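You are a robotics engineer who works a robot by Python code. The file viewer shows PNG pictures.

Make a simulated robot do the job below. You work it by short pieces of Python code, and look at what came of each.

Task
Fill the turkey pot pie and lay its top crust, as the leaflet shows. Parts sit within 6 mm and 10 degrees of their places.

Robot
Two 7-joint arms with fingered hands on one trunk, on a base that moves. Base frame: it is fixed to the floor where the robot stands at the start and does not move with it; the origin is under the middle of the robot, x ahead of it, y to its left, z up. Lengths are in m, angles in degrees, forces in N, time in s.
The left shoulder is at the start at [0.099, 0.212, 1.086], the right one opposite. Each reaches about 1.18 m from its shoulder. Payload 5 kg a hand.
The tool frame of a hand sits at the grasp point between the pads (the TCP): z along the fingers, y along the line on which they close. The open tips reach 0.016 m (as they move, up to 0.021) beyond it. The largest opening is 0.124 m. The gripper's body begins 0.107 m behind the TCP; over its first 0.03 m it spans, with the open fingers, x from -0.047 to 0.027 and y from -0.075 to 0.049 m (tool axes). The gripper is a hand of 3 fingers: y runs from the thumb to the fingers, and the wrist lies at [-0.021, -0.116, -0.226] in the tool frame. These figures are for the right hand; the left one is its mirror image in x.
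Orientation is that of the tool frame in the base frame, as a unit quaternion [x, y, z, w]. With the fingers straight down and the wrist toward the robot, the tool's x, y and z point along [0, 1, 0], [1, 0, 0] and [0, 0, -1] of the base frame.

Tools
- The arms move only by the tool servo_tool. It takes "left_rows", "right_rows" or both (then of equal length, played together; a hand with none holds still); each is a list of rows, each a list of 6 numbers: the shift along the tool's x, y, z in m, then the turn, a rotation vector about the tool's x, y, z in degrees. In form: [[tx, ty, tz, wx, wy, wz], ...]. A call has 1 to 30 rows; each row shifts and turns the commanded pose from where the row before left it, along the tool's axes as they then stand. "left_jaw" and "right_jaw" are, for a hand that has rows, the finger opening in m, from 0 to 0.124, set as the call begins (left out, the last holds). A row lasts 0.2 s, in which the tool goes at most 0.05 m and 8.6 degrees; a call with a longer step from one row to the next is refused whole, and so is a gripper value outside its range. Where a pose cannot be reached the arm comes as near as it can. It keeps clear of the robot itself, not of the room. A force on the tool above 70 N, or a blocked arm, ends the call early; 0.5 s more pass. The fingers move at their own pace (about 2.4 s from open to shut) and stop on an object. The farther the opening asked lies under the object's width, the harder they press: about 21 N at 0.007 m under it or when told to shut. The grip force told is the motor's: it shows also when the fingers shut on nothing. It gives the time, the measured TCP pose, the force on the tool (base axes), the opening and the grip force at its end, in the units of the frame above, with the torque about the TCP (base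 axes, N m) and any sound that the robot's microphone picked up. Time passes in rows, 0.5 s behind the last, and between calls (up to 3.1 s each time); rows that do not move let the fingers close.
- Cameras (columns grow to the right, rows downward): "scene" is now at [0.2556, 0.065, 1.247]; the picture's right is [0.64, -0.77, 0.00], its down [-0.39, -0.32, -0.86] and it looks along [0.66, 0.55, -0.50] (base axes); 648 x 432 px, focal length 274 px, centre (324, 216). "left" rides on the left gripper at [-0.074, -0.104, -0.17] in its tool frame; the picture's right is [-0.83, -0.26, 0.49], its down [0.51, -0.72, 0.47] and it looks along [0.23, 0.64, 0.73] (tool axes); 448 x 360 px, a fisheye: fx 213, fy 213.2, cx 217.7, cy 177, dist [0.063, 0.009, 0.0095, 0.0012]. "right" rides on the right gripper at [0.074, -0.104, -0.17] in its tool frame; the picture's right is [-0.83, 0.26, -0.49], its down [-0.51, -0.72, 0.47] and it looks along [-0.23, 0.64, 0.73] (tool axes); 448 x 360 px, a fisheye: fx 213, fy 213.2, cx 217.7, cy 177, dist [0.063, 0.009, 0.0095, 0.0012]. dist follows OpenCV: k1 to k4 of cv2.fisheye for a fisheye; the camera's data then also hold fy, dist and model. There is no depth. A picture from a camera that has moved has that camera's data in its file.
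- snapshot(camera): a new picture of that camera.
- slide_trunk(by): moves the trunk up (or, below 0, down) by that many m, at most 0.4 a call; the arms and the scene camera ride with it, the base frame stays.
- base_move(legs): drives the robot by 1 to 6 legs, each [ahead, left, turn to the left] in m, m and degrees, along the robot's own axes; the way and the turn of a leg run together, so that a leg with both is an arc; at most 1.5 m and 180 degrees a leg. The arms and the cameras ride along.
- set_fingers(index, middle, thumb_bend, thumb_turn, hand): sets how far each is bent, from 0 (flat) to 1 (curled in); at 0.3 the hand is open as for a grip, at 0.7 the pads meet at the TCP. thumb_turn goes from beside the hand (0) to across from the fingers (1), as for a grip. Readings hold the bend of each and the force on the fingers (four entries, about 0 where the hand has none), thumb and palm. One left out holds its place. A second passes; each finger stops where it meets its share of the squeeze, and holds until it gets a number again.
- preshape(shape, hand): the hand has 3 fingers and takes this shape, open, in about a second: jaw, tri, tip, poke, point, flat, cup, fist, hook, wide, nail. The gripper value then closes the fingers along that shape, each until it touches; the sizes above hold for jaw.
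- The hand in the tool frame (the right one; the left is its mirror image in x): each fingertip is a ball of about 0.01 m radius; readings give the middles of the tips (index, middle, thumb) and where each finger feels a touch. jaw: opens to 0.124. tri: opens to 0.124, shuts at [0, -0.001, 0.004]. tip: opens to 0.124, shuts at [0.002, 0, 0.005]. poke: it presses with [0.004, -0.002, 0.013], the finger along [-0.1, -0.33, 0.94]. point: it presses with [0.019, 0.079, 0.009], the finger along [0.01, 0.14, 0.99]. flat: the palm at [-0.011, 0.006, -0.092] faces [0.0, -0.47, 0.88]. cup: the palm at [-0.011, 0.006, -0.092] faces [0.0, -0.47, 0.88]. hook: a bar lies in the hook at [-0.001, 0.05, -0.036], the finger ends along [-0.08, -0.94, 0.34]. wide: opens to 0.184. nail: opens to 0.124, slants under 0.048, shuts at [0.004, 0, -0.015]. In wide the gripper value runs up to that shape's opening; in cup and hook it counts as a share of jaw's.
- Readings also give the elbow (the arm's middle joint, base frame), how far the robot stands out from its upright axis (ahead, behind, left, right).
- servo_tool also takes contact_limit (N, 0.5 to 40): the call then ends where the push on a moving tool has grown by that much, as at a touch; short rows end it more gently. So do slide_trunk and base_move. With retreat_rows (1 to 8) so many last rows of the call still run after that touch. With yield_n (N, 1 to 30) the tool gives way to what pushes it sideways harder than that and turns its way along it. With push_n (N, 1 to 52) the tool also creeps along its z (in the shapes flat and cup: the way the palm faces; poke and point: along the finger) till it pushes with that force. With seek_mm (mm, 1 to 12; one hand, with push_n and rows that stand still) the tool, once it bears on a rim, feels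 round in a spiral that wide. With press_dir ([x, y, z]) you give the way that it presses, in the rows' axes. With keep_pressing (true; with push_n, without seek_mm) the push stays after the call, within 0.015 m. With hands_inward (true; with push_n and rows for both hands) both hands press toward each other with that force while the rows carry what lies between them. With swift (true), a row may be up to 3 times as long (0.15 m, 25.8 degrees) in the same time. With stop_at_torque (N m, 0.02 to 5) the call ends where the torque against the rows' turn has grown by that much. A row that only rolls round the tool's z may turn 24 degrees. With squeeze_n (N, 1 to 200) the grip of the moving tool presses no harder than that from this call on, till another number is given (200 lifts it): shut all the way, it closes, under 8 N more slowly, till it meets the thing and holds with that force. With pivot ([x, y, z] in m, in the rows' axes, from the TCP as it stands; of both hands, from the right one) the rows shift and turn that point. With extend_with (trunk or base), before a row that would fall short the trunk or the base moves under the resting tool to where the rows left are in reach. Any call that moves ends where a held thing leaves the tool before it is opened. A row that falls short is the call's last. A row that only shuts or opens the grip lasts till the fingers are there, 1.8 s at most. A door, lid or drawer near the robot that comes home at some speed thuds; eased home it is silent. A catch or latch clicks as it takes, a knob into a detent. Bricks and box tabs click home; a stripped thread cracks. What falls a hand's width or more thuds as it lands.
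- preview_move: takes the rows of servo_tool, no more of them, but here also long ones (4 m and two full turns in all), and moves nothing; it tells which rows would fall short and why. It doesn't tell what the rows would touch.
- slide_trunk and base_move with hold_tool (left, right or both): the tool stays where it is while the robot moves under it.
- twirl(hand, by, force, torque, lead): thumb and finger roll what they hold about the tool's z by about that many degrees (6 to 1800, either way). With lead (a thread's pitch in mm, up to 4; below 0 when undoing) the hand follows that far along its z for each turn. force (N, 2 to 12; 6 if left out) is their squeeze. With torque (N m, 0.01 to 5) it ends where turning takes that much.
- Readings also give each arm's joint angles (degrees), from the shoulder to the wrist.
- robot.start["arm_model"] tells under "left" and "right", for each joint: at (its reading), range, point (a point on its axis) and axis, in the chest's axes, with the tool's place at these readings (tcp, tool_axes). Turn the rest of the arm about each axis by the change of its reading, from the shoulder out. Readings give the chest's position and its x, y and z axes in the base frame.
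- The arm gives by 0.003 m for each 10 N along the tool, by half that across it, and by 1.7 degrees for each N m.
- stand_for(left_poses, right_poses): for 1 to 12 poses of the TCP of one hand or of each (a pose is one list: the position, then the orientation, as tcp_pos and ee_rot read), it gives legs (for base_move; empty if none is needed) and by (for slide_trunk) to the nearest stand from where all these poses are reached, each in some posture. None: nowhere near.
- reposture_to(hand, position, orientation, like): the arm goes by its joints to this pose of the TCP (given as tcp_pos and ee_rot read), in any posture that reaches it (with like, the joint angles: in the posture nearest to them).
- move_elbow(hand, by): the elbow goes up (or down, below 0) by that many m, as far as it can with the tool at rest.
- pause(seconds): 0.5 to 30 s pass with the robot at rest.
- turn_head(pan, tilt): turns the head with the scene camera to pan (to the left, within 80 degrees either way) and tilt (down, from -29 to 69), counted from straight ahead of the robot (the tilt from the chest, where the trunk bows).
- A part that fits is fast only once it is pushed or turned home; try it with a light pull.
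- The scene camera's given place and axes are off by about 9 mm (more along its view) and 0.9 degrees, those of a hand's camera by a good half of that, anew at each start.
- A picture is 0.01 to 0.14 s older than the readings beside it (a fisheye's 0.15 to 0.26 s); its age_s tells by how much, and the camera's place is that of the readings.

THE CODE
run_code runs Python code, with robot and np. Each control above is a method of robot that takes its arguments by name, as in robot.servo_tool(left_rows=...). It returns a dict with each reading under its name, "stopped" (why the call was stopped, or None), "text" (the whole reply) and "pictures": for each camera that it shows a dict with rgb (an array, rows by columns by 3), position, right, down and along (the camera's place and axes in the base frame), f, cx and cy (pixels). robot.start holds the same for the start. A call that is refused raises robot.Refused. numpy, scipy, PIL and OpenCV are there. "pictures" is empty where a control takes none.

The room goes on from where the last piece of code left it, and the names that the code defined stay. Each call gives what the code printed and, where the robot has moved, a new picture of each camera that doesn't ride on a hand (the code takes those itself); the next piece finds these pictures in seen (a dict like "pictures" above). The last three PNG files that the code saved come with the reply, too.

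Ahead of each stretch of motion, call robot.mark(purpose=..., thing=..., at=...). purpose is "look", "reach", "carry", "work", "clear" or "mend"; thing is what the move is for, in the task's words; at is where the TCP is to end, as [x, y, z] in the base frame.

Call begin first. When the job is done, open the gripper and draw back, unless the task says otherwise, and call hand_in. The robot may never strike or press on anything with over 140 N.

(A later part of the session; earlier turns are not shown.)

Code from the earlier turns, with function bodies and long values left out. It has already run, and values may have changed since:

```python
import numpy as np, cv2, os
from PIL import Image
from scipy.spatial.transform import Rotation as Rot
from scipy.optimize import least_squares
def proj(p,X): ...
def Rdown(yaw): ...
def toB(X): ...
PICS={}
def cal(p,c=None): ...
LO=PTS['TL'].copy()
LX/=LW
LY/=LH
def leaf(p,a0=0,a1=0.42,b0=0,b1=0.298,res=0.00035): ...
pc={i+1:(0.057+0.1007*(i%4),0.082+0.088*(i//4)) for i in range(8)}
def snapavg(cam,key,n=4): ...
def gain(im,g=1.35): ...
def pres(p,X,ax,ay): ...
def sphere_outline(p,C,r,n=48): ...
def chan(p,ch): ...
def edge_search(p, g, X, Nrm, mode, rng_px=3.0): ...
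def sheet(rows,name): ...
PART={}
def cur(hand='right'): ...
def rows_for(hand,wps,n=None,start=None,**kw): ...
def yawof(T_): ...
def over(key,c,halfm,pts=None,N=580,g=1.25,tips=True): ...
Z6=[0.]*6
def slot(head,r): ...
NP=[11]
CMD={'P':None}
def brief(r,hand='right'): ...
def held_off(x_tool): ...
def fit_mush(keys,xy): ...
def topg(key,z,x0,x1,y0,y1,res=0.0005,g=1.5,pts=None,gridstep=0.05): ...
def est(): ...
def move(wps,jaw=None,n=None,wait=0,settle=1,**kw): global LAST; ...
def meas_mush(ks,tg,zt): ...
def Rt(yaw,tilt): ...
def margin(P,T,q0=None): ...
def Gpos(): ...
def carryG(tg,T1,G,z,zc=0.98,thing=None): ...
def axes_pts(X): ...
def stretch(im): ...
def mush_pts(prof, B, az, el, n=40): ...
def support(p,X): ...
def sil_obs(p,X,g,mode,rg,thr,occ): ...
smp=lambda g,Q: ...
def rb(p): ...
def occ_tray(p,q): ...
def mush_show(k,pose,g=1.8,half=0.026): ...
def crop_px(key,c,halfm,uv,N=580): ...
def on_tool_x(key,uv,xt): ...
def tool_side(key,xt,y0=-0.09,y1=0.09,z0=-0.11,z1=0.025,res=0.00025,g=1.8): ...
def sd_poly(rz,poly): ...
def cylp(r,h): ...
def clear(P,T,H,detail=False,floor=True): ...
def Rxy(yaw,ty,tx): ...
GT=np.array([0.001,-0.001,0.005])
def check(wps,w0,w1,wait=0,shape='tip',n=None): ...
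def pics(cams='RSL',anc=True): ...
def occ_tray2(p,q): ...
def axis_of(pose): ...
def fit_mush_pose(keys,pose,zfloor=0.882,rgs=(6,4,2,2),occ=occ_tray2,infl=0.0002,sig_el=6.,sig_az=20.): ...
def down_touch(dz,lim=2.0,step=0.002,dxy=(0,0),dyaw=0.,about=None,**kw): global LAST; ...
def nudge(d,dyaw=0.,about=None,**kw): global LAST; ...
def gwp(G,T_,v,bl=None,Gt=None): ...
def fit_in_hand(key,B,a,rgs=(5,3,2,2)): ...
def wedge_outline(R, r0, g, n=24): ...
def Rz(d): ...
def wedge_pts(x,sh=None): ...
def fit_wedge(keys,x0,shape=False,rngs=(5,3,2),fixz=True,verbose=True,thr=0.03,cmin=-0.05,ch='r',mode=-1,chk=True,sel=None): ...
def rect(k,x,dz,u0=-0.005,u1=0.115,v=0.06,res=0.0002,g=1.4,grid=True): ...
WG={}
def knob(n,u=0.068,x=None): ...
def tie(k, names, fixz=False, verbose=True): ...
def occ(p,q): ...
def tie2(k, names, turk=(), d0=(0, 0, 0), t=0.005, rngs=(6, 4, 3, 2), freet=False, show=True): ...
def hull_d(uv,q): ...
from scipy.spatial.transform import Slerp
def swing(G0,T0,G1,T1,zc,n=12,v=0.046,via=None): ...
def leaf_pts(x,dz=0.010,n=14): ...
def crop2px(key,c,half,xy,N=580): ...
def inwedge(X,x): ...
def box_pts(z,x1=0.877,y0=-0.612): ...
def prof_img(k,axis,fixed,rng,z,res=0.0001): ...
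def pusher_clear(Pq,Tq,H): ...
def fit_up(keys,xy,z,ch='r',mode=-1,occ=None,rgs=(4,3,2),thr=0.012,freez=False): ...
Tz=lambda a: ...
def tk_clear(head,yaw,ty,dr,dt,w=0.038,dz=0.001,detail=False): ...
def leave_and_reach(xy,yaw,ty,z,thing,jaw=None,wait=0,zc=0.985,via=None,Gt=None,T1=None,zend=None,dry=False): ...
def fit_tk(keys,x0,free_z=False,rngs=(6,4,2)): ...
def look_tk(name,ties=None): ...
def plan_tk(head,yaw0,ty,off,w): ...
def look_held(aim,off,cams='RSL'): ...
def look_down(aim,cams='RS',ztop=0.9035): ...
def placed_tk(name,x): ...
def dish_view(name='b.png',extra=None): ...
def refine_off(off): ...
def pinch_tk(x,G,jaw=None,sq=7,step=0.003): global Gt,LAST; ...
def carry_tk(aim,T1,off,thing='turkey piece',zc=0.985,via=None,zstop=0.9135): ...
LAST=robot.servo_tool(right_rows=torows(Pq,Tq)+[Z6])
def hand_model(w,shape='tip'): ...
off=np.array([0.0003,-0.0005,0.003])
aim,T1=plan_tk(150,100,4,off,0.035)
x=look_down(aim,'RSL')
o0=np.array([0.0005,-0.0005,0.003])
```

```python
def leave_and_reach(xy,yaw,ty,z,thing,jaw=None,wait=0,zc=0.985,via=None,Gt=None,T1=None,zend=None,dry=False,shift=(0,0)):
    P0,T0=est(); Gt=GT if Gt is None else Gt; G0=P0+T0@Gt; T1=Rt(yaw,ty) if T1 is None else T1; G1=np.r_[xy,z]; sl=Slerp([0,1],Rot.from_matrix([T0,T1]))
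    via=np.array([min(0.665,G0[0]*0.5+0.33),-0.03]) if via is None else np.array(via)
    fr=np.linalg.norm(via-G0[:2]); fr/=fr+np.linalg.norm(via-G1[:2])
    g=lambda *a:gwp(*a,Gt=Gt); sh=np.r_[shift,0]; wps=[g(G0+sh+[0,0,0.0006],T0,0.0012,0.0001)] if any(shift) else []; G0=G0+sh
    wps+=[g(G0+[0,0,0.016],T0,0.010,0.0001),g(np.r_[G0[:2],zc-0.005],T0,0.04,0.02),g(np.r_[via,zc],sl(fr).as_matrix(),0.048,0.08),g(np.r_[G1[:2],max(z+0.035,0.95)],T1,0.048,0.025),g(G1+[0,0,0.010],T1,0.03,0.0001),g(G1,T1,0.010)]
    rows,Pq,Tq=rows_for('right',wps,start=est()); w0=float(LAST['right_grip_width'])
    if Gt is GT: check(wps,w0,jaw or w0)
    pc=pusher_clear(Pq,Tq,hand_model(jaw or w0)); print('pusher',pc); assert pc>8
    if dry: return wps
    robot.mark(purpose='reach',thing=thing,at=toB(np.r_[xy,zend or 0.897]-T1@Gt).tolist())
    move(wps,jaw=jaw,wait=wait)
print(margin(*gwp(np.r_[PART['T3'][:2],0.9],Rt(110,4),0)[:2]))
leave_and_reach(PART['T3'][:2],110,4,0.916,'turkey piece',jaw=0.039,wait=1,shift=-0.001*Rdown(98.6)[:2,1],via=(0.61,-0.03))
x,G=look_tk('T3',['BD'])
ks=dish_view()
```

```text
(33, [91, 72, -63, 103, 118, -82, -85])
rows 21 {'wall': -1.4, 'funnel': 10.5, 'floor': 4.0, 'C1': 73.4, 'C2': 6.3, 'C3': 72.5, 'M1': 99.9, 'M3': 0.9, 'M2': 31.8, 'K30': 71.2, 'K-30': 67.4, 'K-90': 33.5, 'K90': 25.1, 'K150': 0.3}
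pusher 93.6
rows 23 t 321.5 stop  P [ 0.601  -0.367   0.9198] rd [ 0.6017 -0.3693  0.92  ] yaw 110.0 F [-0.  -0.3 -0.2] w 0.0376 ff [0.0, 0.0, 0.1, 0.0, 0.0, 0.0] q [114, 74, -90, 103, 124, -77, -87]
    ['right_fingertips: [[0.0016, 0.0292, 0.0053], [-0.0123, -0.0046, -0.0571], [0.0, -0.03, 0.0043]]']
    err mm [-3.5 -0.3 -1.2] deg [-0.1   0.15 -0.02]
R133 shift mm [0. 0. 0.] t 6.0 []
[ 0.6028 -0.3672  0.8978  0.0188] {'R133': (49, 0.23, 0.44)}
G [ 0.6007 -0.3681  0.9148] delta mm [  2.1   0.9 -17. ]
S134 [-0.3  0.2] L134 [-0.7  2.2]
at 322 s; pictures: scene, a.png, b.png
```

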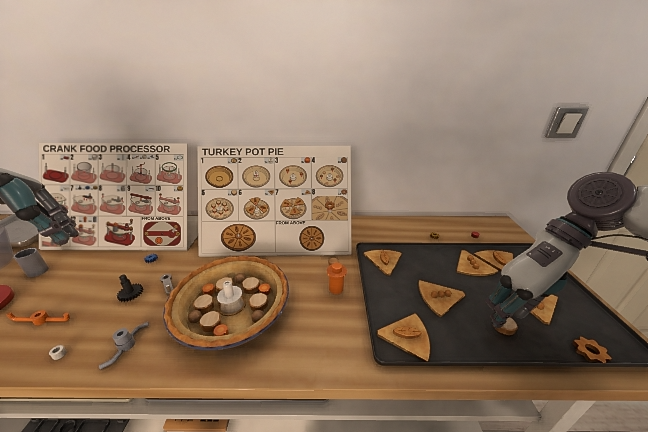

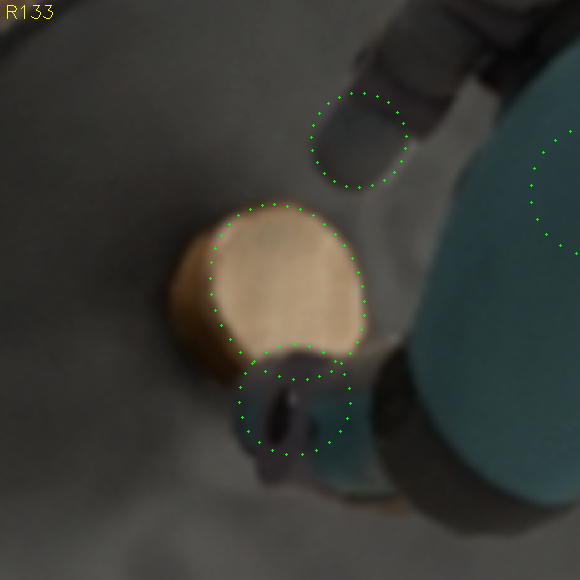

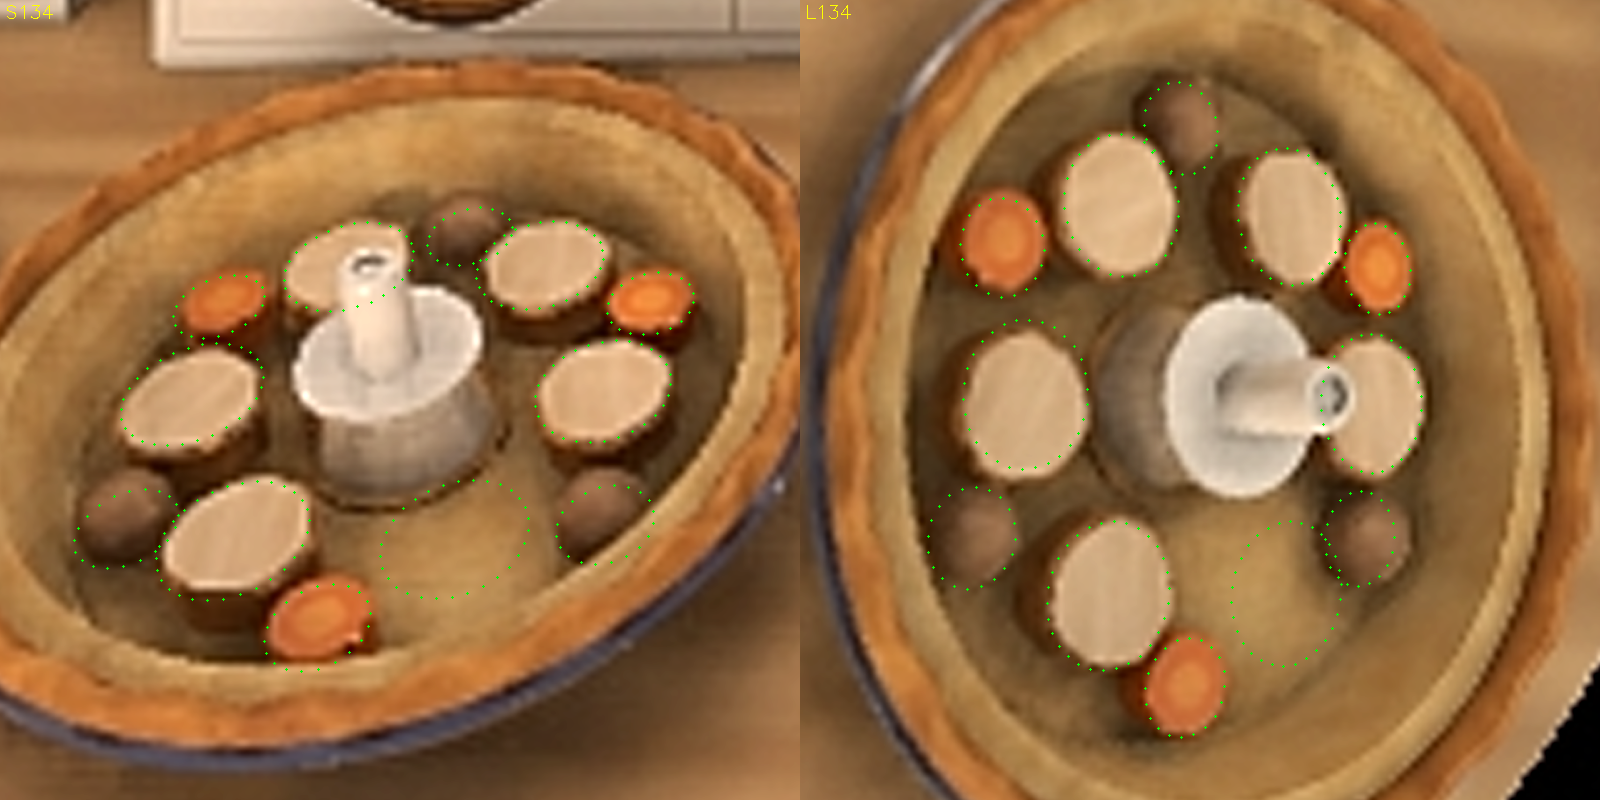

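```python
off=pinch_tk(x,G,jaw=0.046,step=0.004)
```

```text
t 323.5 stop stopped in row 6 (right hand): the force on the tool changed P [ 0.6056 -0.3646  0.9006] rd [ 0.6045 -0.3666  0.901 ] yaw 110.0 F [ 0.  -0.2 -0.2] w 0.0437 ff [0.3, 0.0, 0.1, 0.1, 0.1, 0.1] q [112, 73, -90, 102, 123, -76, -88]
    ['right_fingertips: [[0.0001, 0.033, 0.0053], [-0.0126, -0.004, -0.0569], [-0.0002, -0.0343, 0.0043]]', 'right_touch: [[0.0042, 0.0368, 0.0172], -, -]']
t 324.9 stop  P [ 0.6056 -0.3643  0.9005] rd [ 0.6046 -0.3663  0.9009] yaw 110.0 F [1.1 1.  2.3] w 0.0352 ff [9.8, 0.1, 0.0, 0.0, 7.3, 0.0] q [112, 73, -90, 102, 123, -76, -88]
    ['right_mean force: [0.0, 0.57, 2.11]', 'right_fingertips: [[0.0024, 0.0266, 0.0047], [-0.0117, -0.0055, -0.0651], [0.0002, -0.0291, 0.0036]]', 'right_touch: [[0.0028, 0.0226, 0.0081], -, [0.0011, -0.0196, 0.0025]]']
[ 0.6037 -0.3655  0.8983  0.0188] {'R135': (57, 0.37, 0.45)}
G [ 0.6051 -0.3659  0.8963] dist 0.0558 top centre - G mm [-1.4  0.4  2. ] in tool [ 0.0023 -0.0004  0.0021]
at 325 s; pictures: scene, a.png
```

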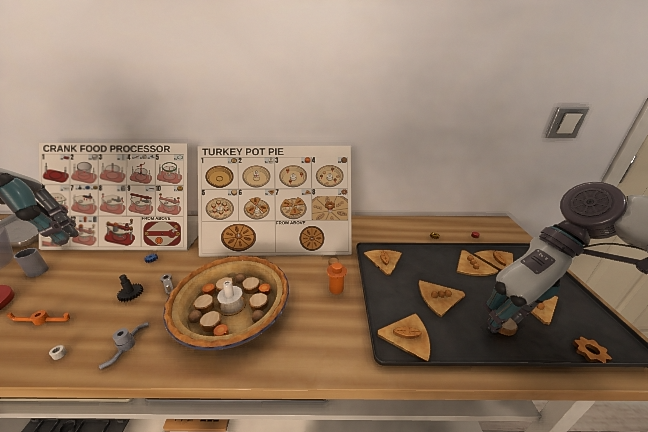

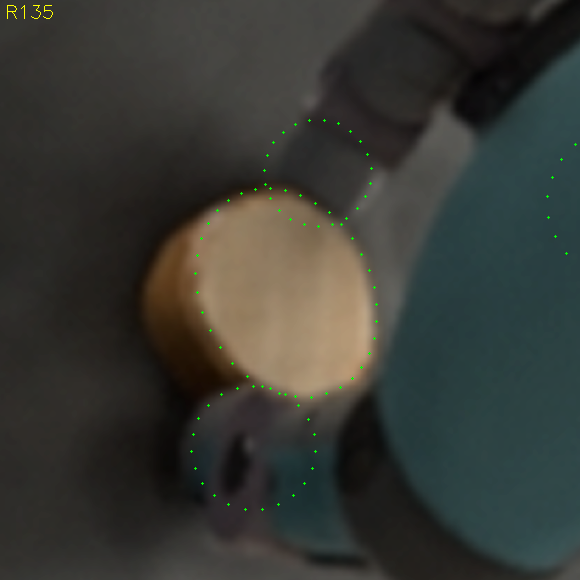

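```python
off=np.array([0.0019,-0.0003,0.003])
aim,T1=plan_tk(210,165,4,off,0.035)
if carry_tk(aim,T1,off,zc=0.98,via=(0.61,-0.05),zstop=0.917): x,X=look_held(aim,off)
```

```text
yaw 166.1 offset mm [1.8 1.2] {'wall': -0.4, 'funnel': 1.7, 'C2': -0.4, 'K-90': -0.4}
rows 19 {'wall': 5.6, 'funnel': 3.3, 'floor': -3.9, 'C1': 41.8, 'C2': 7.0, 'C3': 92.0, 'M1': 77.5, 'M3': 74.0, 'M2': 21.7, 'K30': 63.3, 'K-30': 39.0, 'K-90': 8.2, 'K90': 63.0, 'K150': 29.3}
pusher 68.8 load vs funnel 9.5
rows 20 t 329.4 stop  P [0.6137 0.1705 0.9256] rd [0.6137 0.1683 0.9248] yaw 165.7 F [-0.1 -0.3  0.4] w 0.034 ff [7.0, 0.0, 0.0, 0.1, 7.0, 0.1] q [115, 10, -90, 82, 123, -88, -97]
    ['right_fingertips: [[0.0024, 0.0266, 0.0047], [-0.0121, -0.0033, -0.0715], [0.0008, -0.0297, 0.0036]]', 'right_touch: [[0.0018, 0.0185, 0.005], -, [0.0009, -0.0198, 0.0039]]']
    err mm [1.1 1.8 1.5] deg [ 0.26  0.19 -0.32]
R136 anchor mm [ 1.  -3.3 -1.5] (58, 23)
S136 [-0.2  0.2] L136 [-1.   3.3] [0.6146 0.1657 0.9179 0.0188] {'R136': (56, 0.24, 0.45), 'S136': (46, -0.08, 0.39), 'L136': (60, 0.24, 0.44)}
by hand [0.6146 0.1654 0.921 ] aim [0.6125 0.167 ] aim - seen mm [-2.1  1.3] aim - hand mm [-2.1  1.5]
at 329 s; pictures: scene, a.png
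```

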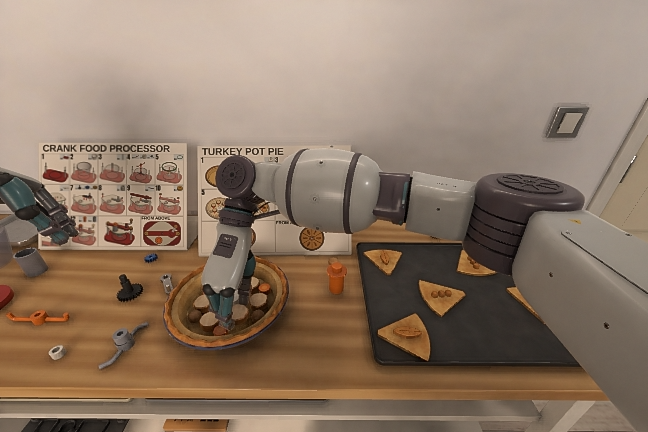

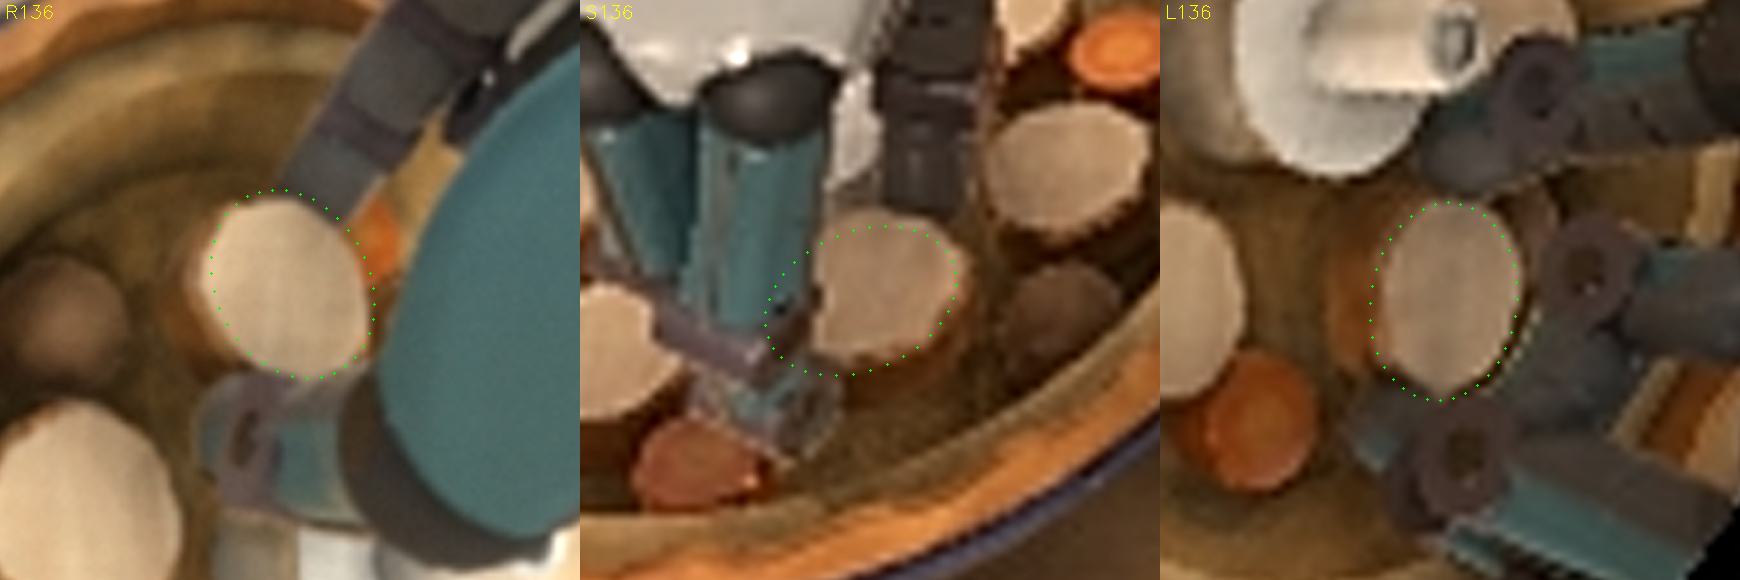

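```python
down_touch(0.018,lim=1.5,step=0.0025,dxy=(-0.0019,0.0011))
x=look_down(aim,'RSL')
```

```text
t 331.7 stop stopped in row 8 (right hand): the force on the tool changed P [0.612  0.1706 0.9096] rd [0.6124 0.1695 0.9105] yaw 165.7 F [0.  0.3 0.8] w 0.0337 ff [7.3, 0.1, 0.0, 0.0, 7.3, 0.0] q [114, 10, -90, 82, 122, -88, -97]
    ['right_fingertips: [[0.0024, 0.0266, 0.0047], [-0.0121, -0.0033, -0.0715], [0.0008, -0.0297, 0.0036]]', 'right_touch: [[0.0016, 0.0194, 0.0059], -, [0.0017, -0.0208, 0.004]]']
R137 anchor mm [ 0.3 -3.  -0.2] (56, 24)
S137 [-0.2  0.2] L137 [-0.9  2.1] [0.6125 0.1661 0.9035 0.0188] {'R137': (53, 0.47, 0.47), 'S137': (45, 0.23, 0.42), 'L137': (60, 0.36, 0.36)}
by hand [0.6121 0.1659 0.9063] aim - seen mm [0.  0.9]
at 332 s; pictures: scene, a.png
```

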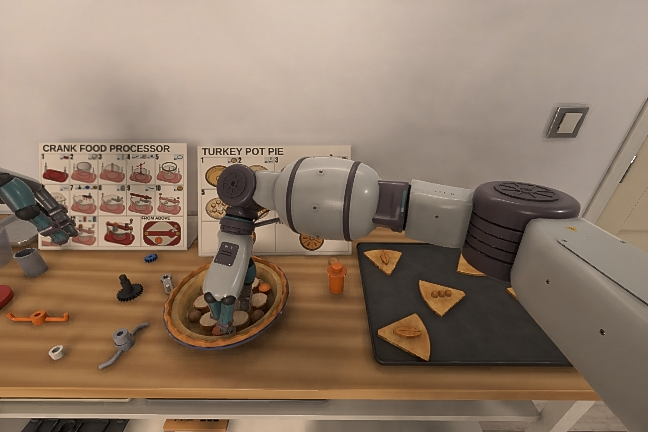

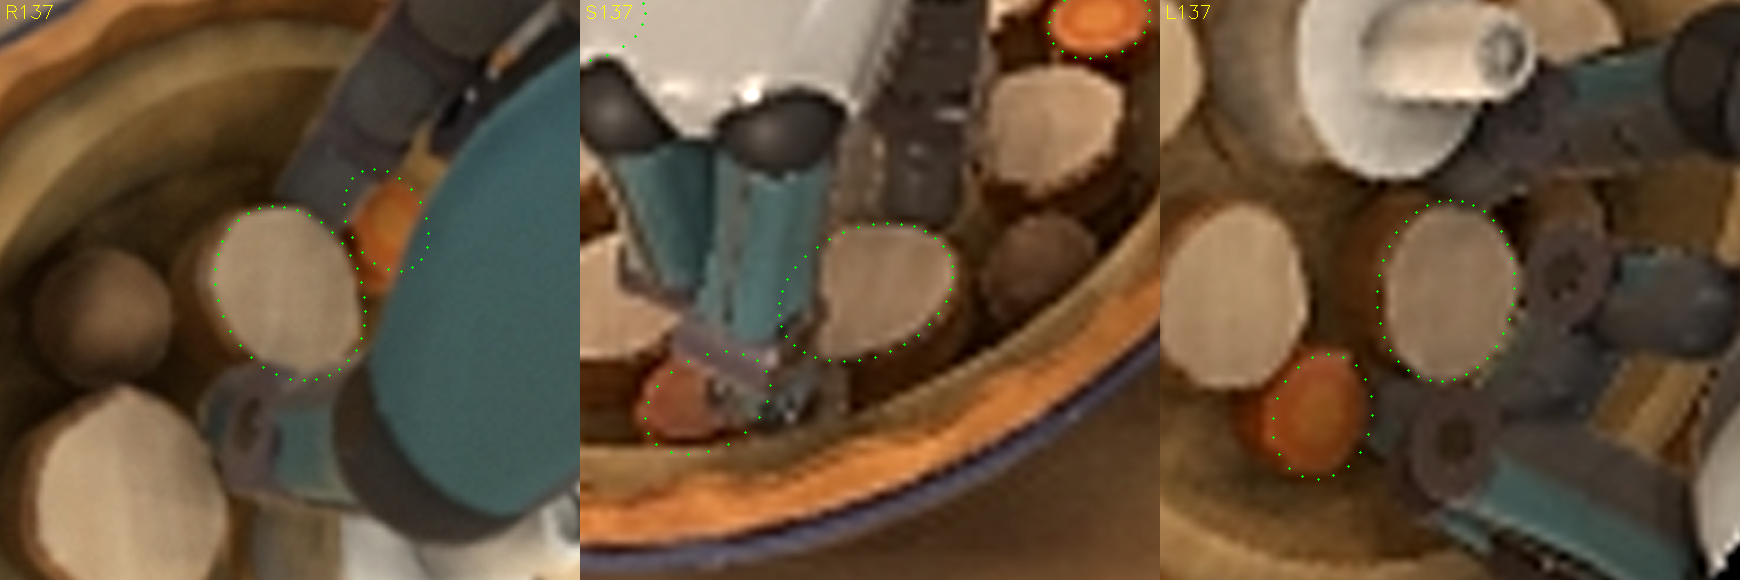

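```python
placed_tk('K210',x)
def berry_pts(x,k,h,r,us=(0.052,0.068,0.084),n=28):
    p=cal(PICS[k]); return np.vstack([sphere_outline(p,Rz(x[3])@np.array([u,0,h])+x[:3],r,n) for u in us])
cb=np.r_[knob('BD'),0.893]
ims=[]
for k_ in ['R57t','R52t','R56t']:
    ims.append(over(k_,cb,0.04,np.vstack([berry_pts(WG['BD'],k_,0.006,0.008),wedge_pts(WG['BD'])[0]]),tips=False,g=1.5))
sheet([ims,[over(k_,cb,0.04,None,tips=False,g=1.5) for k_ in ['R57t','R52t','R56t']]],'a.png')
```

```text
at 332 s; pictures: a.png
```

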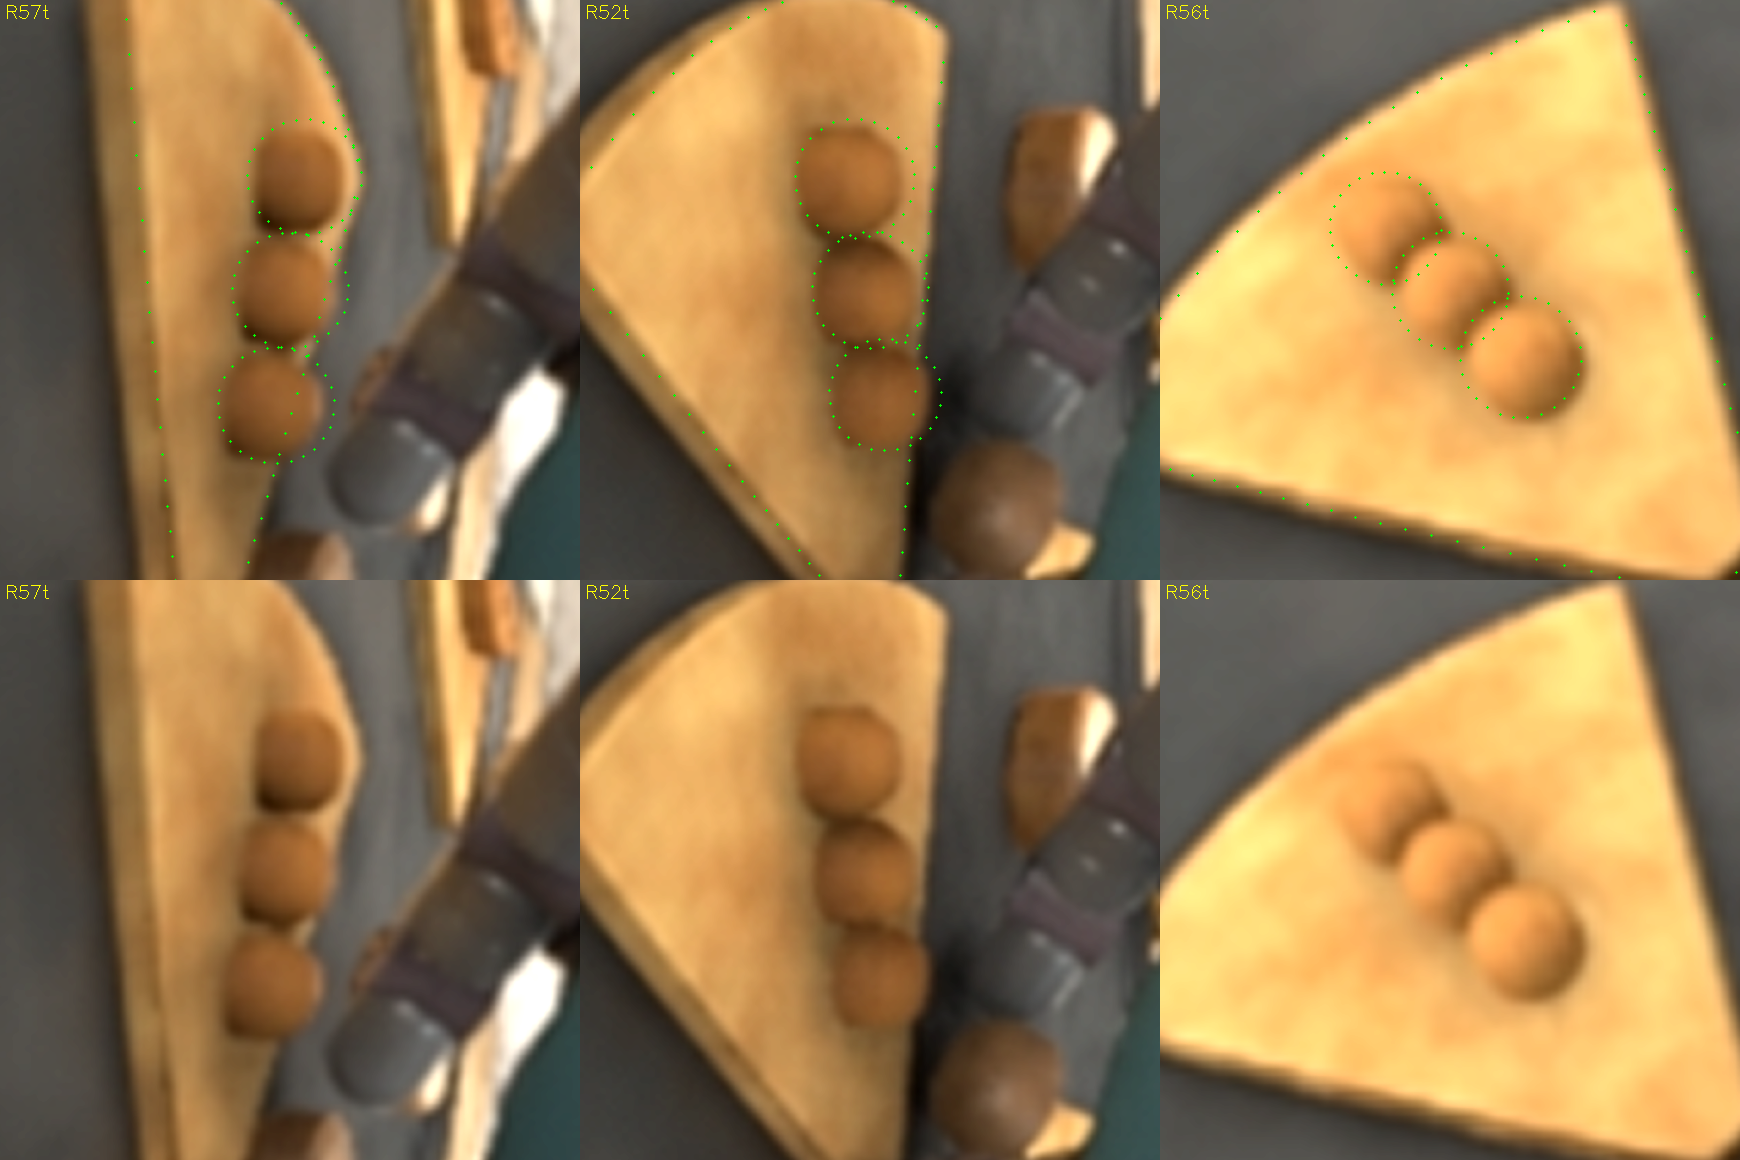

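```python
GN=np.array([0.0036,-0.0006,-0.012])
def mg(xy,z,yaw,ty=0):
    P_,T_,_=gwp(np.r_[xy,z],Rt(yaw,ty),0,Gt=GN); a=margin(P_,T_); b=margin(P_,T_,[114,10,-90,82,122,-88,-97]); return max(a,b)
for n,yaws in [('LA',(-5,175)),('LB',(89,)),('LC',(89,-91)),('BD',(7,)),('BE',(89,)),('BF',(75,))]:
    for yaw in yaws: print(n,yaw,mg(knob(n),0.899,yaw))
for head,yaws in [(-90,(0,180)),(30,(120,-60)),(150,(60,-120)),(-30,(60,)),(90,(0,180)),(210,(120,))]:
    for yaw in yaws: print(head,yaw,mg(slot(head,0.068),0.937,yaw))
```

```text
LA -5 (6, [103, 59, -86, 138, 40, -85, 85])
LA 175 (18, [118, 43, -98, 103, 120, -97, -115])
LB 89 (26, [102, 52, -67, 56, 113, -89, -87])
LC 89 (39, [99, 40, -66, 77, 103, -76, -59])
LC -91 (13, [129, 24, -115, 83, 81, -102, 148])
BD 7 (22, [92, 67, -70, 122, 50, -66, 52])
BE 89 (31, [99, 53, -65, 69, 112, -84, -77])
BF 75 (41, [79, 73, -49, 91, 112, -74, -66])
-90 0 (28, [121, 20, -97, 114, 51, -87, 97])
-90 180 (14, [118, 7, -94, 72, 124, -101, -113])
30 120 (28, [108, 5, -76, 68, 106, -78, -61])
30 -60 (13, [130, -10, -109, 76, 83, -102, 142])
150 60 (34, [106, 18, -82, 110, 60, -66, 33])
150 -120 (4, [127, -12, -105, 72, 115, -111, -158])
-30 60 (45, [104, 22, -75, 98, 68, -64, 14])
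90 0 (26, [121, 3, -97, 100, 53, -88, 99])
90 180 (11, [116, -11, -91, 52, 121, -104, -114])
210 120 (42, [105, 19, -77, 96, 103, -73, -48])
at 332 s; pictures: none, as the robot has not moved
```

```python
print(LO,LX,LY,pc)
cen=LO+0.21*LX+0.2*LY; nrm=np.cross(LX,LY); sc=[]
for k_,p in PICS.items():
    if k_.endswith('t'): continue
    q=cal(p); uv=proj(q,[LO+a*LX+b*LY for a in (0.02,0.4) for b in (0.05,0.28)]); h,w=p['rgb'].shape[:2]
    vis=((uv[:,0]>0)&(uv[:,0]<w)&(uv[:,1]>0)&(uv[:,1]<h)).sum(); s=pres(q,cen,LX,LY)
    if vis>=3 and (cen-q['position'])@q['along']>0: sc.append((round(float(s[1]),2),round(float(s[0]),2),k_,int(vis)))
print(sorted(sc)[::-1][:25])
snapavg('scene','S138',n=8)
Image.fromarray(gain(leaf(cal(PICS['S134']),res=0.00028),1.2)).save('a.png')
```

```text
[0.9887 0.3373 1.144 ] [ 0.0114 -0.9999  0.0021] [-0.5064 -0.0076 -0.8622] {1: (0.057, 0.082), 2: (0.1577, 0.082), 3: (0.2584, 0.082), 4: (0.3591, 0.082), 5: (0.057, 0.16999999999999998), 6: (0.1577, 0.16999999999999998), 7: (0.2584, 0.16999999999999998), 8: (0.3591, 0.16999999999999998), 'F': (0.107, 0.249), 'A': (0.308, 0.254)}
[(0.66, 0.86, 'L4', 3), (0.66, 0.82, 'R115', 3), (0.64, 0.66, 'R47', 3), (0.62, 0.64, 'R8', 3), (0.61, 0.7, 'R102', 3), (0.61, 0.7, 'R101', 3), (0.61, 0.69, 'R75', 3), (0.61, 0.63, 'R7', 3), (0.59, 0.68, 'R9', 3), (0.56, 0.64, 'R111', 4), (0.56, 0.63, 'R110', 4), (0.56, 0.61, 'R73', 3), (0.56, 0.61, 'R72', 3), (0.56, 0.61, 'R71', 3), (0.55, 0.6, 'R51', 3), (0.5, 0.57, 'R125', 4), (0.5, 0.56, 'R124', 4), (0.49, 0.56, 'R126', 4), (0.47, 0.55, 'R127', 4), (0.46, 0.62, 'R20', 3), (0.46, 0.62, 'R19', 3), (0.46, 0.61, 'R18', 3), (0.45, 0.45, 'R1', 4), (0.41, 0.42, 'S1', 4), (0.37, 0.38, 'R2', 4)]
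at 332 s; pictures: a.png
```

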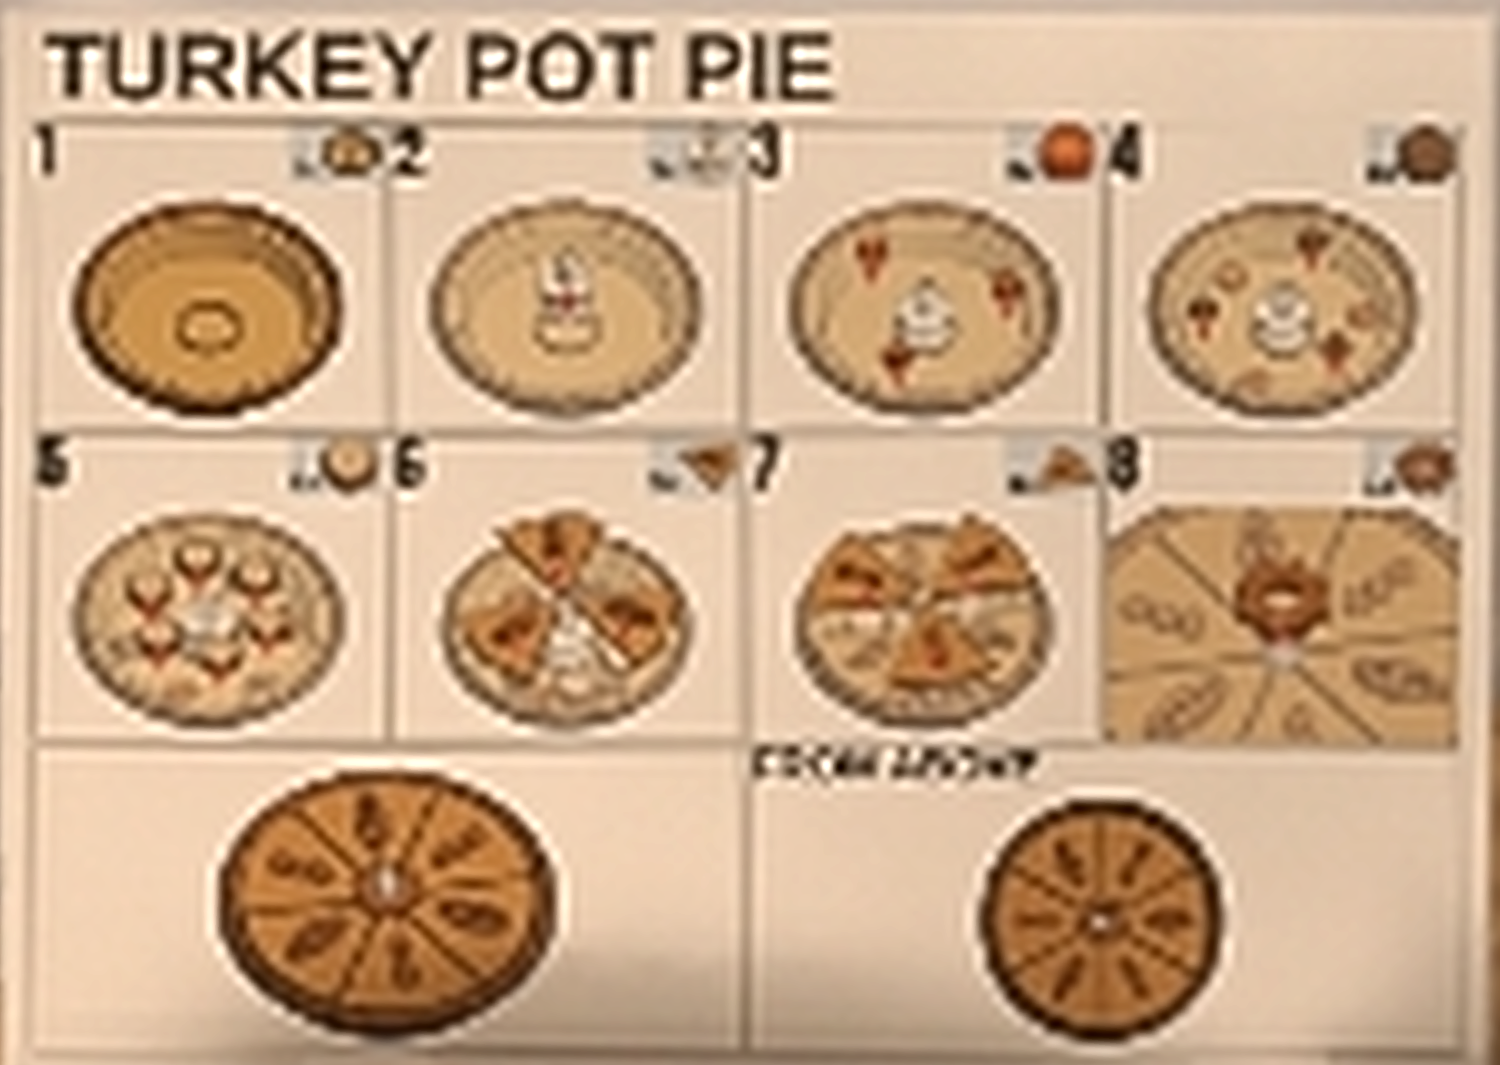

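```python
P0,T0=est(); G0=P0+T0@GT; Ta=Rz(2.5)@T0; sh=0.0004*Rdown(166)[:,0]-0.0003*Rdown(166)[:,1]
wps=[gwp(G0+sh+[0,0,0.0008],Ta,0.0012,0.0001),gwp(G0+sh+[0,0,0.017],Ta,0.010,0.0001),gwp(np.r_[G0[:2],0.975],Ta,0.035,0.02),gwp([0.605,0.10,0.985],Rt(171,2),0.035)]
check(wps,0.035,0.039,wait=1)
robot.mark(purpose='clear',thing='turkey piece',at=toB(wps[-1][0]).tolist())
move(wps,jaw=0.039,wait=1,settle=0)
Pk=np.r_[knob('LA',0.069)+[-0.001,-0.0005],0.917]; T1=Rt(175,0)
robot.mark(purpose='reach',thing='leaf wedge of the top crust',at=toB(Pk-[0,0,0.017]-T1@GN).tolist())
LAST=robot.preshape(shape='nail',hand='right'); print(LAST['right_fingertips'],LAST['right_grip_width'])
ks=dish_view()
wps=[gwp(np.r_[Pk[:2],0.975],T1,0.034,0.03,Gt=GN),gwp(Pk+[0,0,0.018],T1,0.02,0.0001,Gt=GN),gwp(Pk,T1,0.007,Gt=GN)]
rows,Pq,Tq=rows_for('right',wps,start=est()); print(len(rows),[round((P_+T_@GN)[2],3) for P_,T_ in zip(Pq,Tq)],robot.preview_move(right_rows=rows)['text'][:30])
```

```text
rows 8 {'wall': -1.4, 'funnel': -0.4, 'floor': 5.5, 'C1': 33.2, 'C2': -1.6, 'C3': 87.0, 'M1': 70.6, 'M3': 70.7, 'M2': 16.5, 'K30': 56.4, 'K-30': 30.2, 'K-90': 1.1, 'K90': 59.8, 'K150': 26.4, 'K210': -0.1}
rows 9 t 334.4 stop  P [0.6051 0.1019 0.9899] rd [0.6026 0.0999 0.9905] yaw 170.8 F [ 0.8  0.8 -0.8] w 0.0374 ff [0.0, 0.0, 0.1, 0.0, 0.0, 0.1] q [119, 16, -88, 88, 126, -96, -97]
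    ['right_fingertips: [[0.0016, 0.0292, 0.0048], [-0.0133, -0.0048, -0.0571], [-0.0005, -0.0305, 0.0047]]']
    err mm [ 1.   0.9 -0.2] deg [ 0.15 -0.16 -0.23]
[[-0.0006, 0.0686, 0.0027], [-0.0129, -0.0038, -0.0558], [-0.0004, -0.0699, 0.0018]] 0.1162
S138 [-0.   0.1] L138 [-0.9  2.1] 14 [np.float64(1.002), np.float64(1.001), np.float64(0.998), np.float64(0.995), np.float64(0.991), np.float64(0.988), np.float64(0.985), np.float64(0.982), np.float64(0.978), np.float64(0.971), np.float64(0.954), np.float64(0.937), np.float64(0.93), np.float64(0.923), np.float64(0.917)] every row is in reach
right fi
at 335 s; pictures: scene, b.png
```

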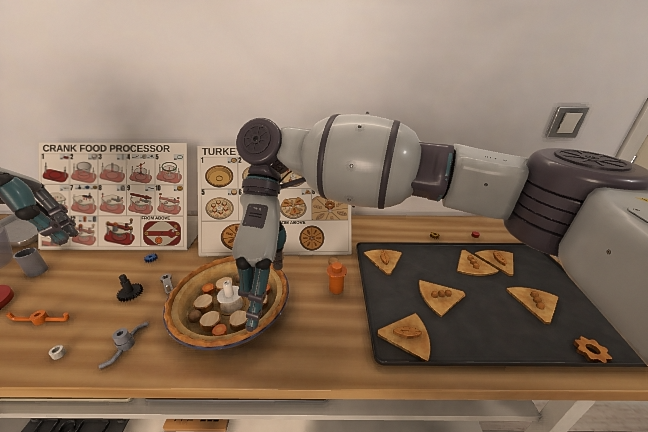

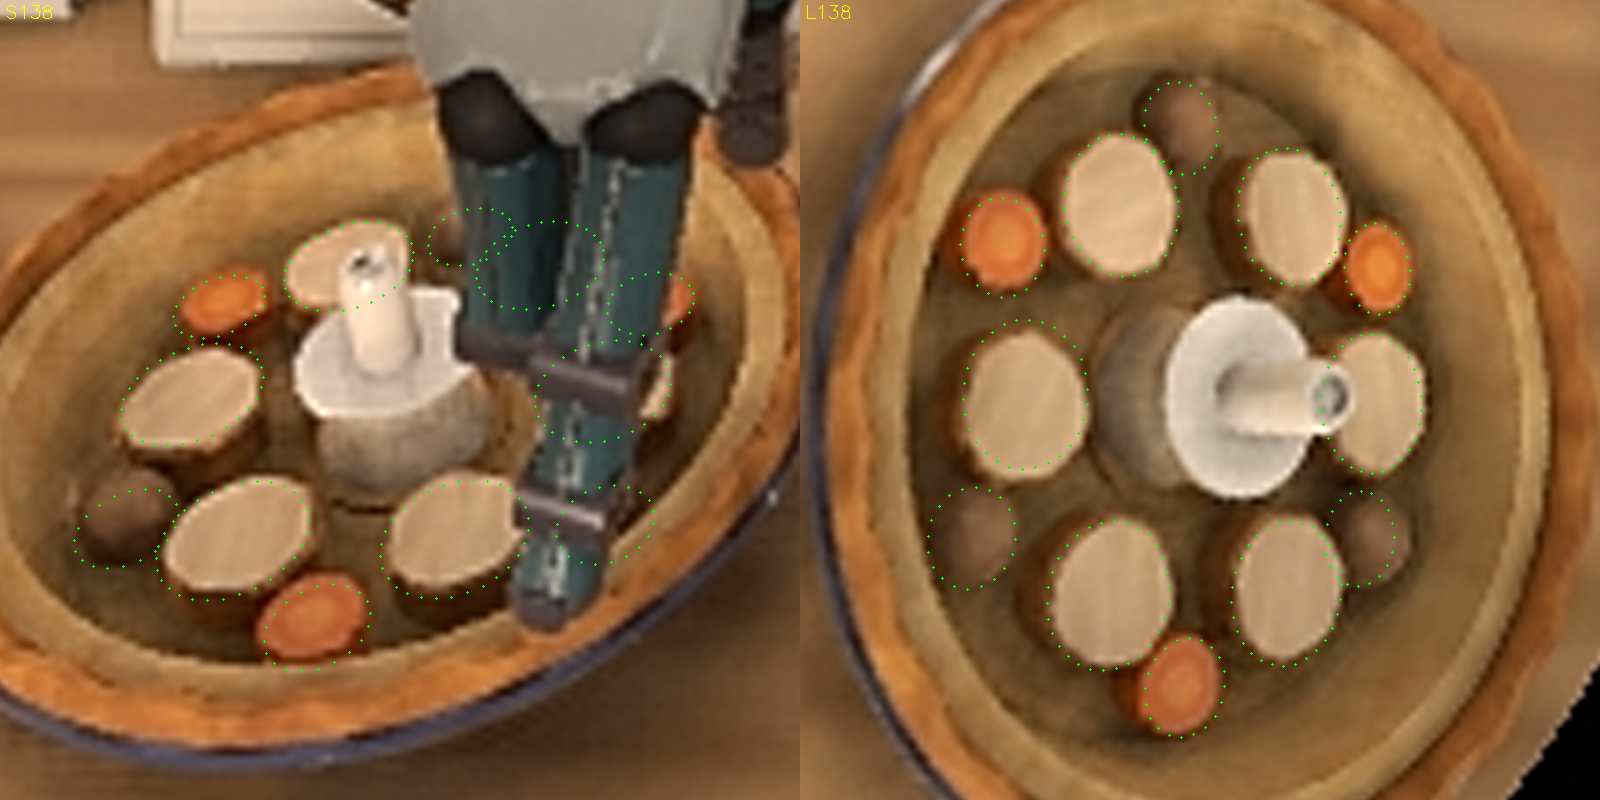

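```python
move(wps,jaw=0.028)
def look_wedge(n,x0=None,show=True,cams='R'):
    NP[0]+=1; k='R%d'%NP[0]; snapavg('right',k,n=4); Pc,Tc=cur(); f=np.array(LAST['right_fingertips']); Gt=(f[0]+f[2])/2; G=Pc+Tc@Gt
    x0=WG[n]+[0,0,0.001,0] if x0 is None else x0
    xw=fit_wsil([k],x0); print('G',G.round(4),'yaw %.1f'%yawof(Tc),'G in wedge (u,v,h) mm',(inwedge(G,xw)*1000).round(1),'yaw - across %.1f'%((yawof(Tc)-xw[3]-90+90)%180-90))
    if show:
        ims=[over(k,G,0.075,np.vstack([wedge_pts(xw)[0],leaf_pts(xw)] if n[0]=='L' else [wedge_pts(xw)[0],berry_pts(xw,k,0.005,0.0075)]),g=1.3)]
        snapavg('scene','S'+k[1:],n=3); ims.append(over('S'+k[1:],G,0.06,None,tips=False,g=1.4)); sheet([ims],'a.png')
    return xw,G,k
def fit_wsil(keys,x0,rngs=(6,4,3,2),t=0.006,sigz=0.003,verbose=True):
    # wedge pose (apex x,y, top z, heading) from its top edges; near edges are taken where the lit top turns into the darker side
    x=np.array(x0,float)
    for rg in rngs:
        D=[]
        for k in keys:
            p=cal(PICS[k]); br=chan(p,'br'); g=chan(p,'r'); X,N,I=wedge_pts(x); v=X-p['position']; v/=np.linalg.norm(v,axis=1,keepdims=True); near=((v*N).sum(1)<-0.12)*1.0
            Xs=X-np.outer(near,[0,0,t]); Tg_=np.cross([0,0,1],N)
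            q,nn,st_,ok=edge_search(p,g,Xs,(N,Tg_),-1,rg); q2,n2,s2,ok2=edge_search(p,br,Xs,(N,Tg_),1,rg)
            q[near>0]=q2[near>0]; ok=np.where(near>0,ok2&(s2>0.03),ok&(st_>0.03)); ok&=(smp(br,q-2.5*nn)<0.6)&(smp(br,q+3*nn)>0.7)
            D.append((p,ok,near[ok],q[ok],nn[ok]))
        def f(y,split=False):
            X=wedge_pts(y)[0]; o=[((proj(p,X[ok]-np.outer(ne,[0,0,t]))-q)*nn).sum(1)*(1-0.4*ne) if ok.any() else np.zeros(0) for p,ok,ne,q,nn in D]
            return o if split else np.concatenate(o+[[(y[2]-x0[2])/sigz*1.0],(y[:2]-x0[:2])/0.02])
        x=least_squares(f,x,loss='soft_l1',f_scale=0.5,x_scale=[.001,.001,.001,1]).x
    if verbose: print('wedge',x.round(4),[(len(e),round(float(np.abs(e).mean()),2)) for e in f(x,True) if len(e)])
    return x
xw,G,k=look_wedge('LA')
```

```text
rows 15 t 338.6 stop  P [ 0.5848 -0.1646  0.9045] rd [ 0.5856 -0.1646  0.9041] yaw 175.4 F [-0.1 -0.7  0.1] w 0.0281 ff [0.0, 0.1, 0.0, 0.1, 0.1, 0.1] q [114, 43, -91, 103, 118, -102, -113]
    ['right_fingertips: [[0.005, 0.0241, -0.0133], [-0.0129, -0.0038, -0.0558], [0.002, -0.0248, -0.016]]']
    err mm [ 0.4 -1.9 -0.5] deg [-0.05 -0.03  0.37]
wedge [  0.5925  -0.0992   0.8883 -95.8361] [(44, 0.27)]
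G [ 0.5849 -0.1681  0.9191] yaw 175.4 G in wedge (u,v,h) mm [69.3 -0.6 30.9] yaw - across 1.2
at 339 s; pictures: scene, a.png
```

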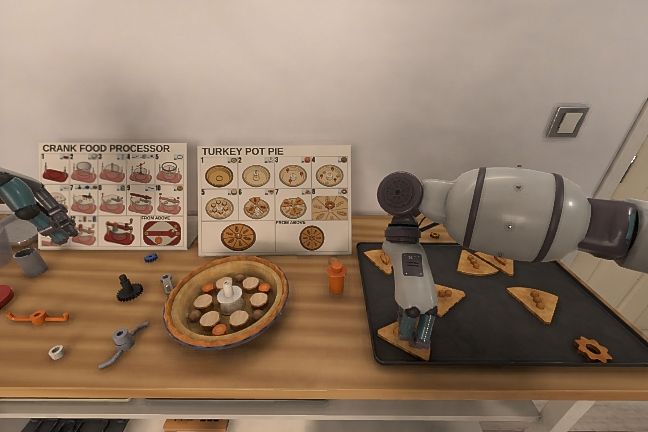

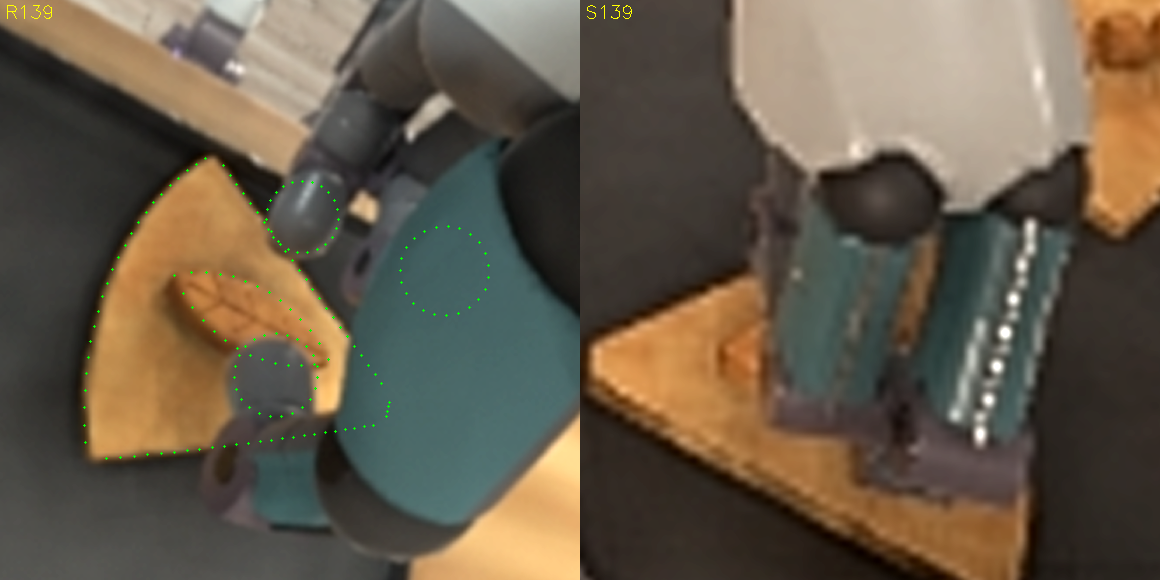

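```python
def pinch_wedge(xw,G,u=0.069,sq=7,v=0.0,yawfix=True):
    global LAST
    tgt=Rz(xw[3])@np.array([u,v,0])+xw[:3]; dy=-((yawof(cur()[1])-xw[3]-90+90)%180-90) if yawfix else 0
    down_touch(G[2]-xw[2]-0.011+0.005,lim=1.5,step=0.004,dxy=(tgt-G)[:2],dyaw=dy*0.8,about=GN)
    LAST=robot.servo_tool(right_rows=[Z6],right_jaw=0.0,squeeze_n=sq,push_n=3); brief(LAST); CMD['zfree']=True
def contacts():
    Pc,Tc=cur(); f=np.array(LAST['right_fingertips'])
    print('dist',np.linalg.norm(f[0]-f[2]).round(4),'contact - centre (tool) mm',[None if LAST['right_touch'][i] is None else ((np.array(LAST['right_touch'][i])-f[i])*1000).round(1).tolist() for i in (0,2)])
pinch_wedge(xw,G); contacts()
xw,G,k=look_wedge('LA',xw)
```

```text
t 340.5 stop stopped in row 7 (right hand): the force on the tool changed P [ 0.5859 -0.1618  0.8862] rd [ 0.5867 -0.1639  0.8865] yaw 174.0 F [-0.1  0.3  0.2] w 0.0283 ff [0.5, 0.0, 0.0, 0.0, 0.0, 0.0] q [113, 43, -91, 102, 117, -100, -113]
    ['right_fingertips: [[0.0039, 0.0235, -0.0148], [-0.0129, -0.0038, -0.0558], [0.002, -0.0248, -0.016]]', 'right_touch: [[0.0098, 0.0178, -0.0053], -, -]']
t 342.4 stop  P [ 0.5843 -0.1625  0.8847] rd [ 0.5858 -0.1645  0.8859] yaw 174.1 F [ 0.5 -0.4  3. ] w 0.0171 ff [7.8, 0.1, 0.1, 0.0, 6.1, 0.0] q [113, 43, -91, 102, 117, -100, -113]
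    ['right_fingertips: [[0.0048, 0.0164, -0.0153], [-0.013, -0.0032, -0.0703], [0.0034, -0.0216, -0.0163]]', 'right_touch: [[0.0034, 0.0098, -0.0112], -, [0.0024, -0.0133, -0.0147]]']
dist 0.038 contact - centre (tool) mm [[-1.4, -6.6, 4.1], [-1.0, 8.3, 1.6]]
wedge [  0.5932  -0.098    0.8886 -94.7336] [(36, 0.21)]
G [ 0.5865 -0.1668  0.9005] yaw 174.1 G in wedge (u,v,h) mm [69.1 -1.1 11.9] yaw - across -1.2
at 342 s; pictures: scene, a.png
```

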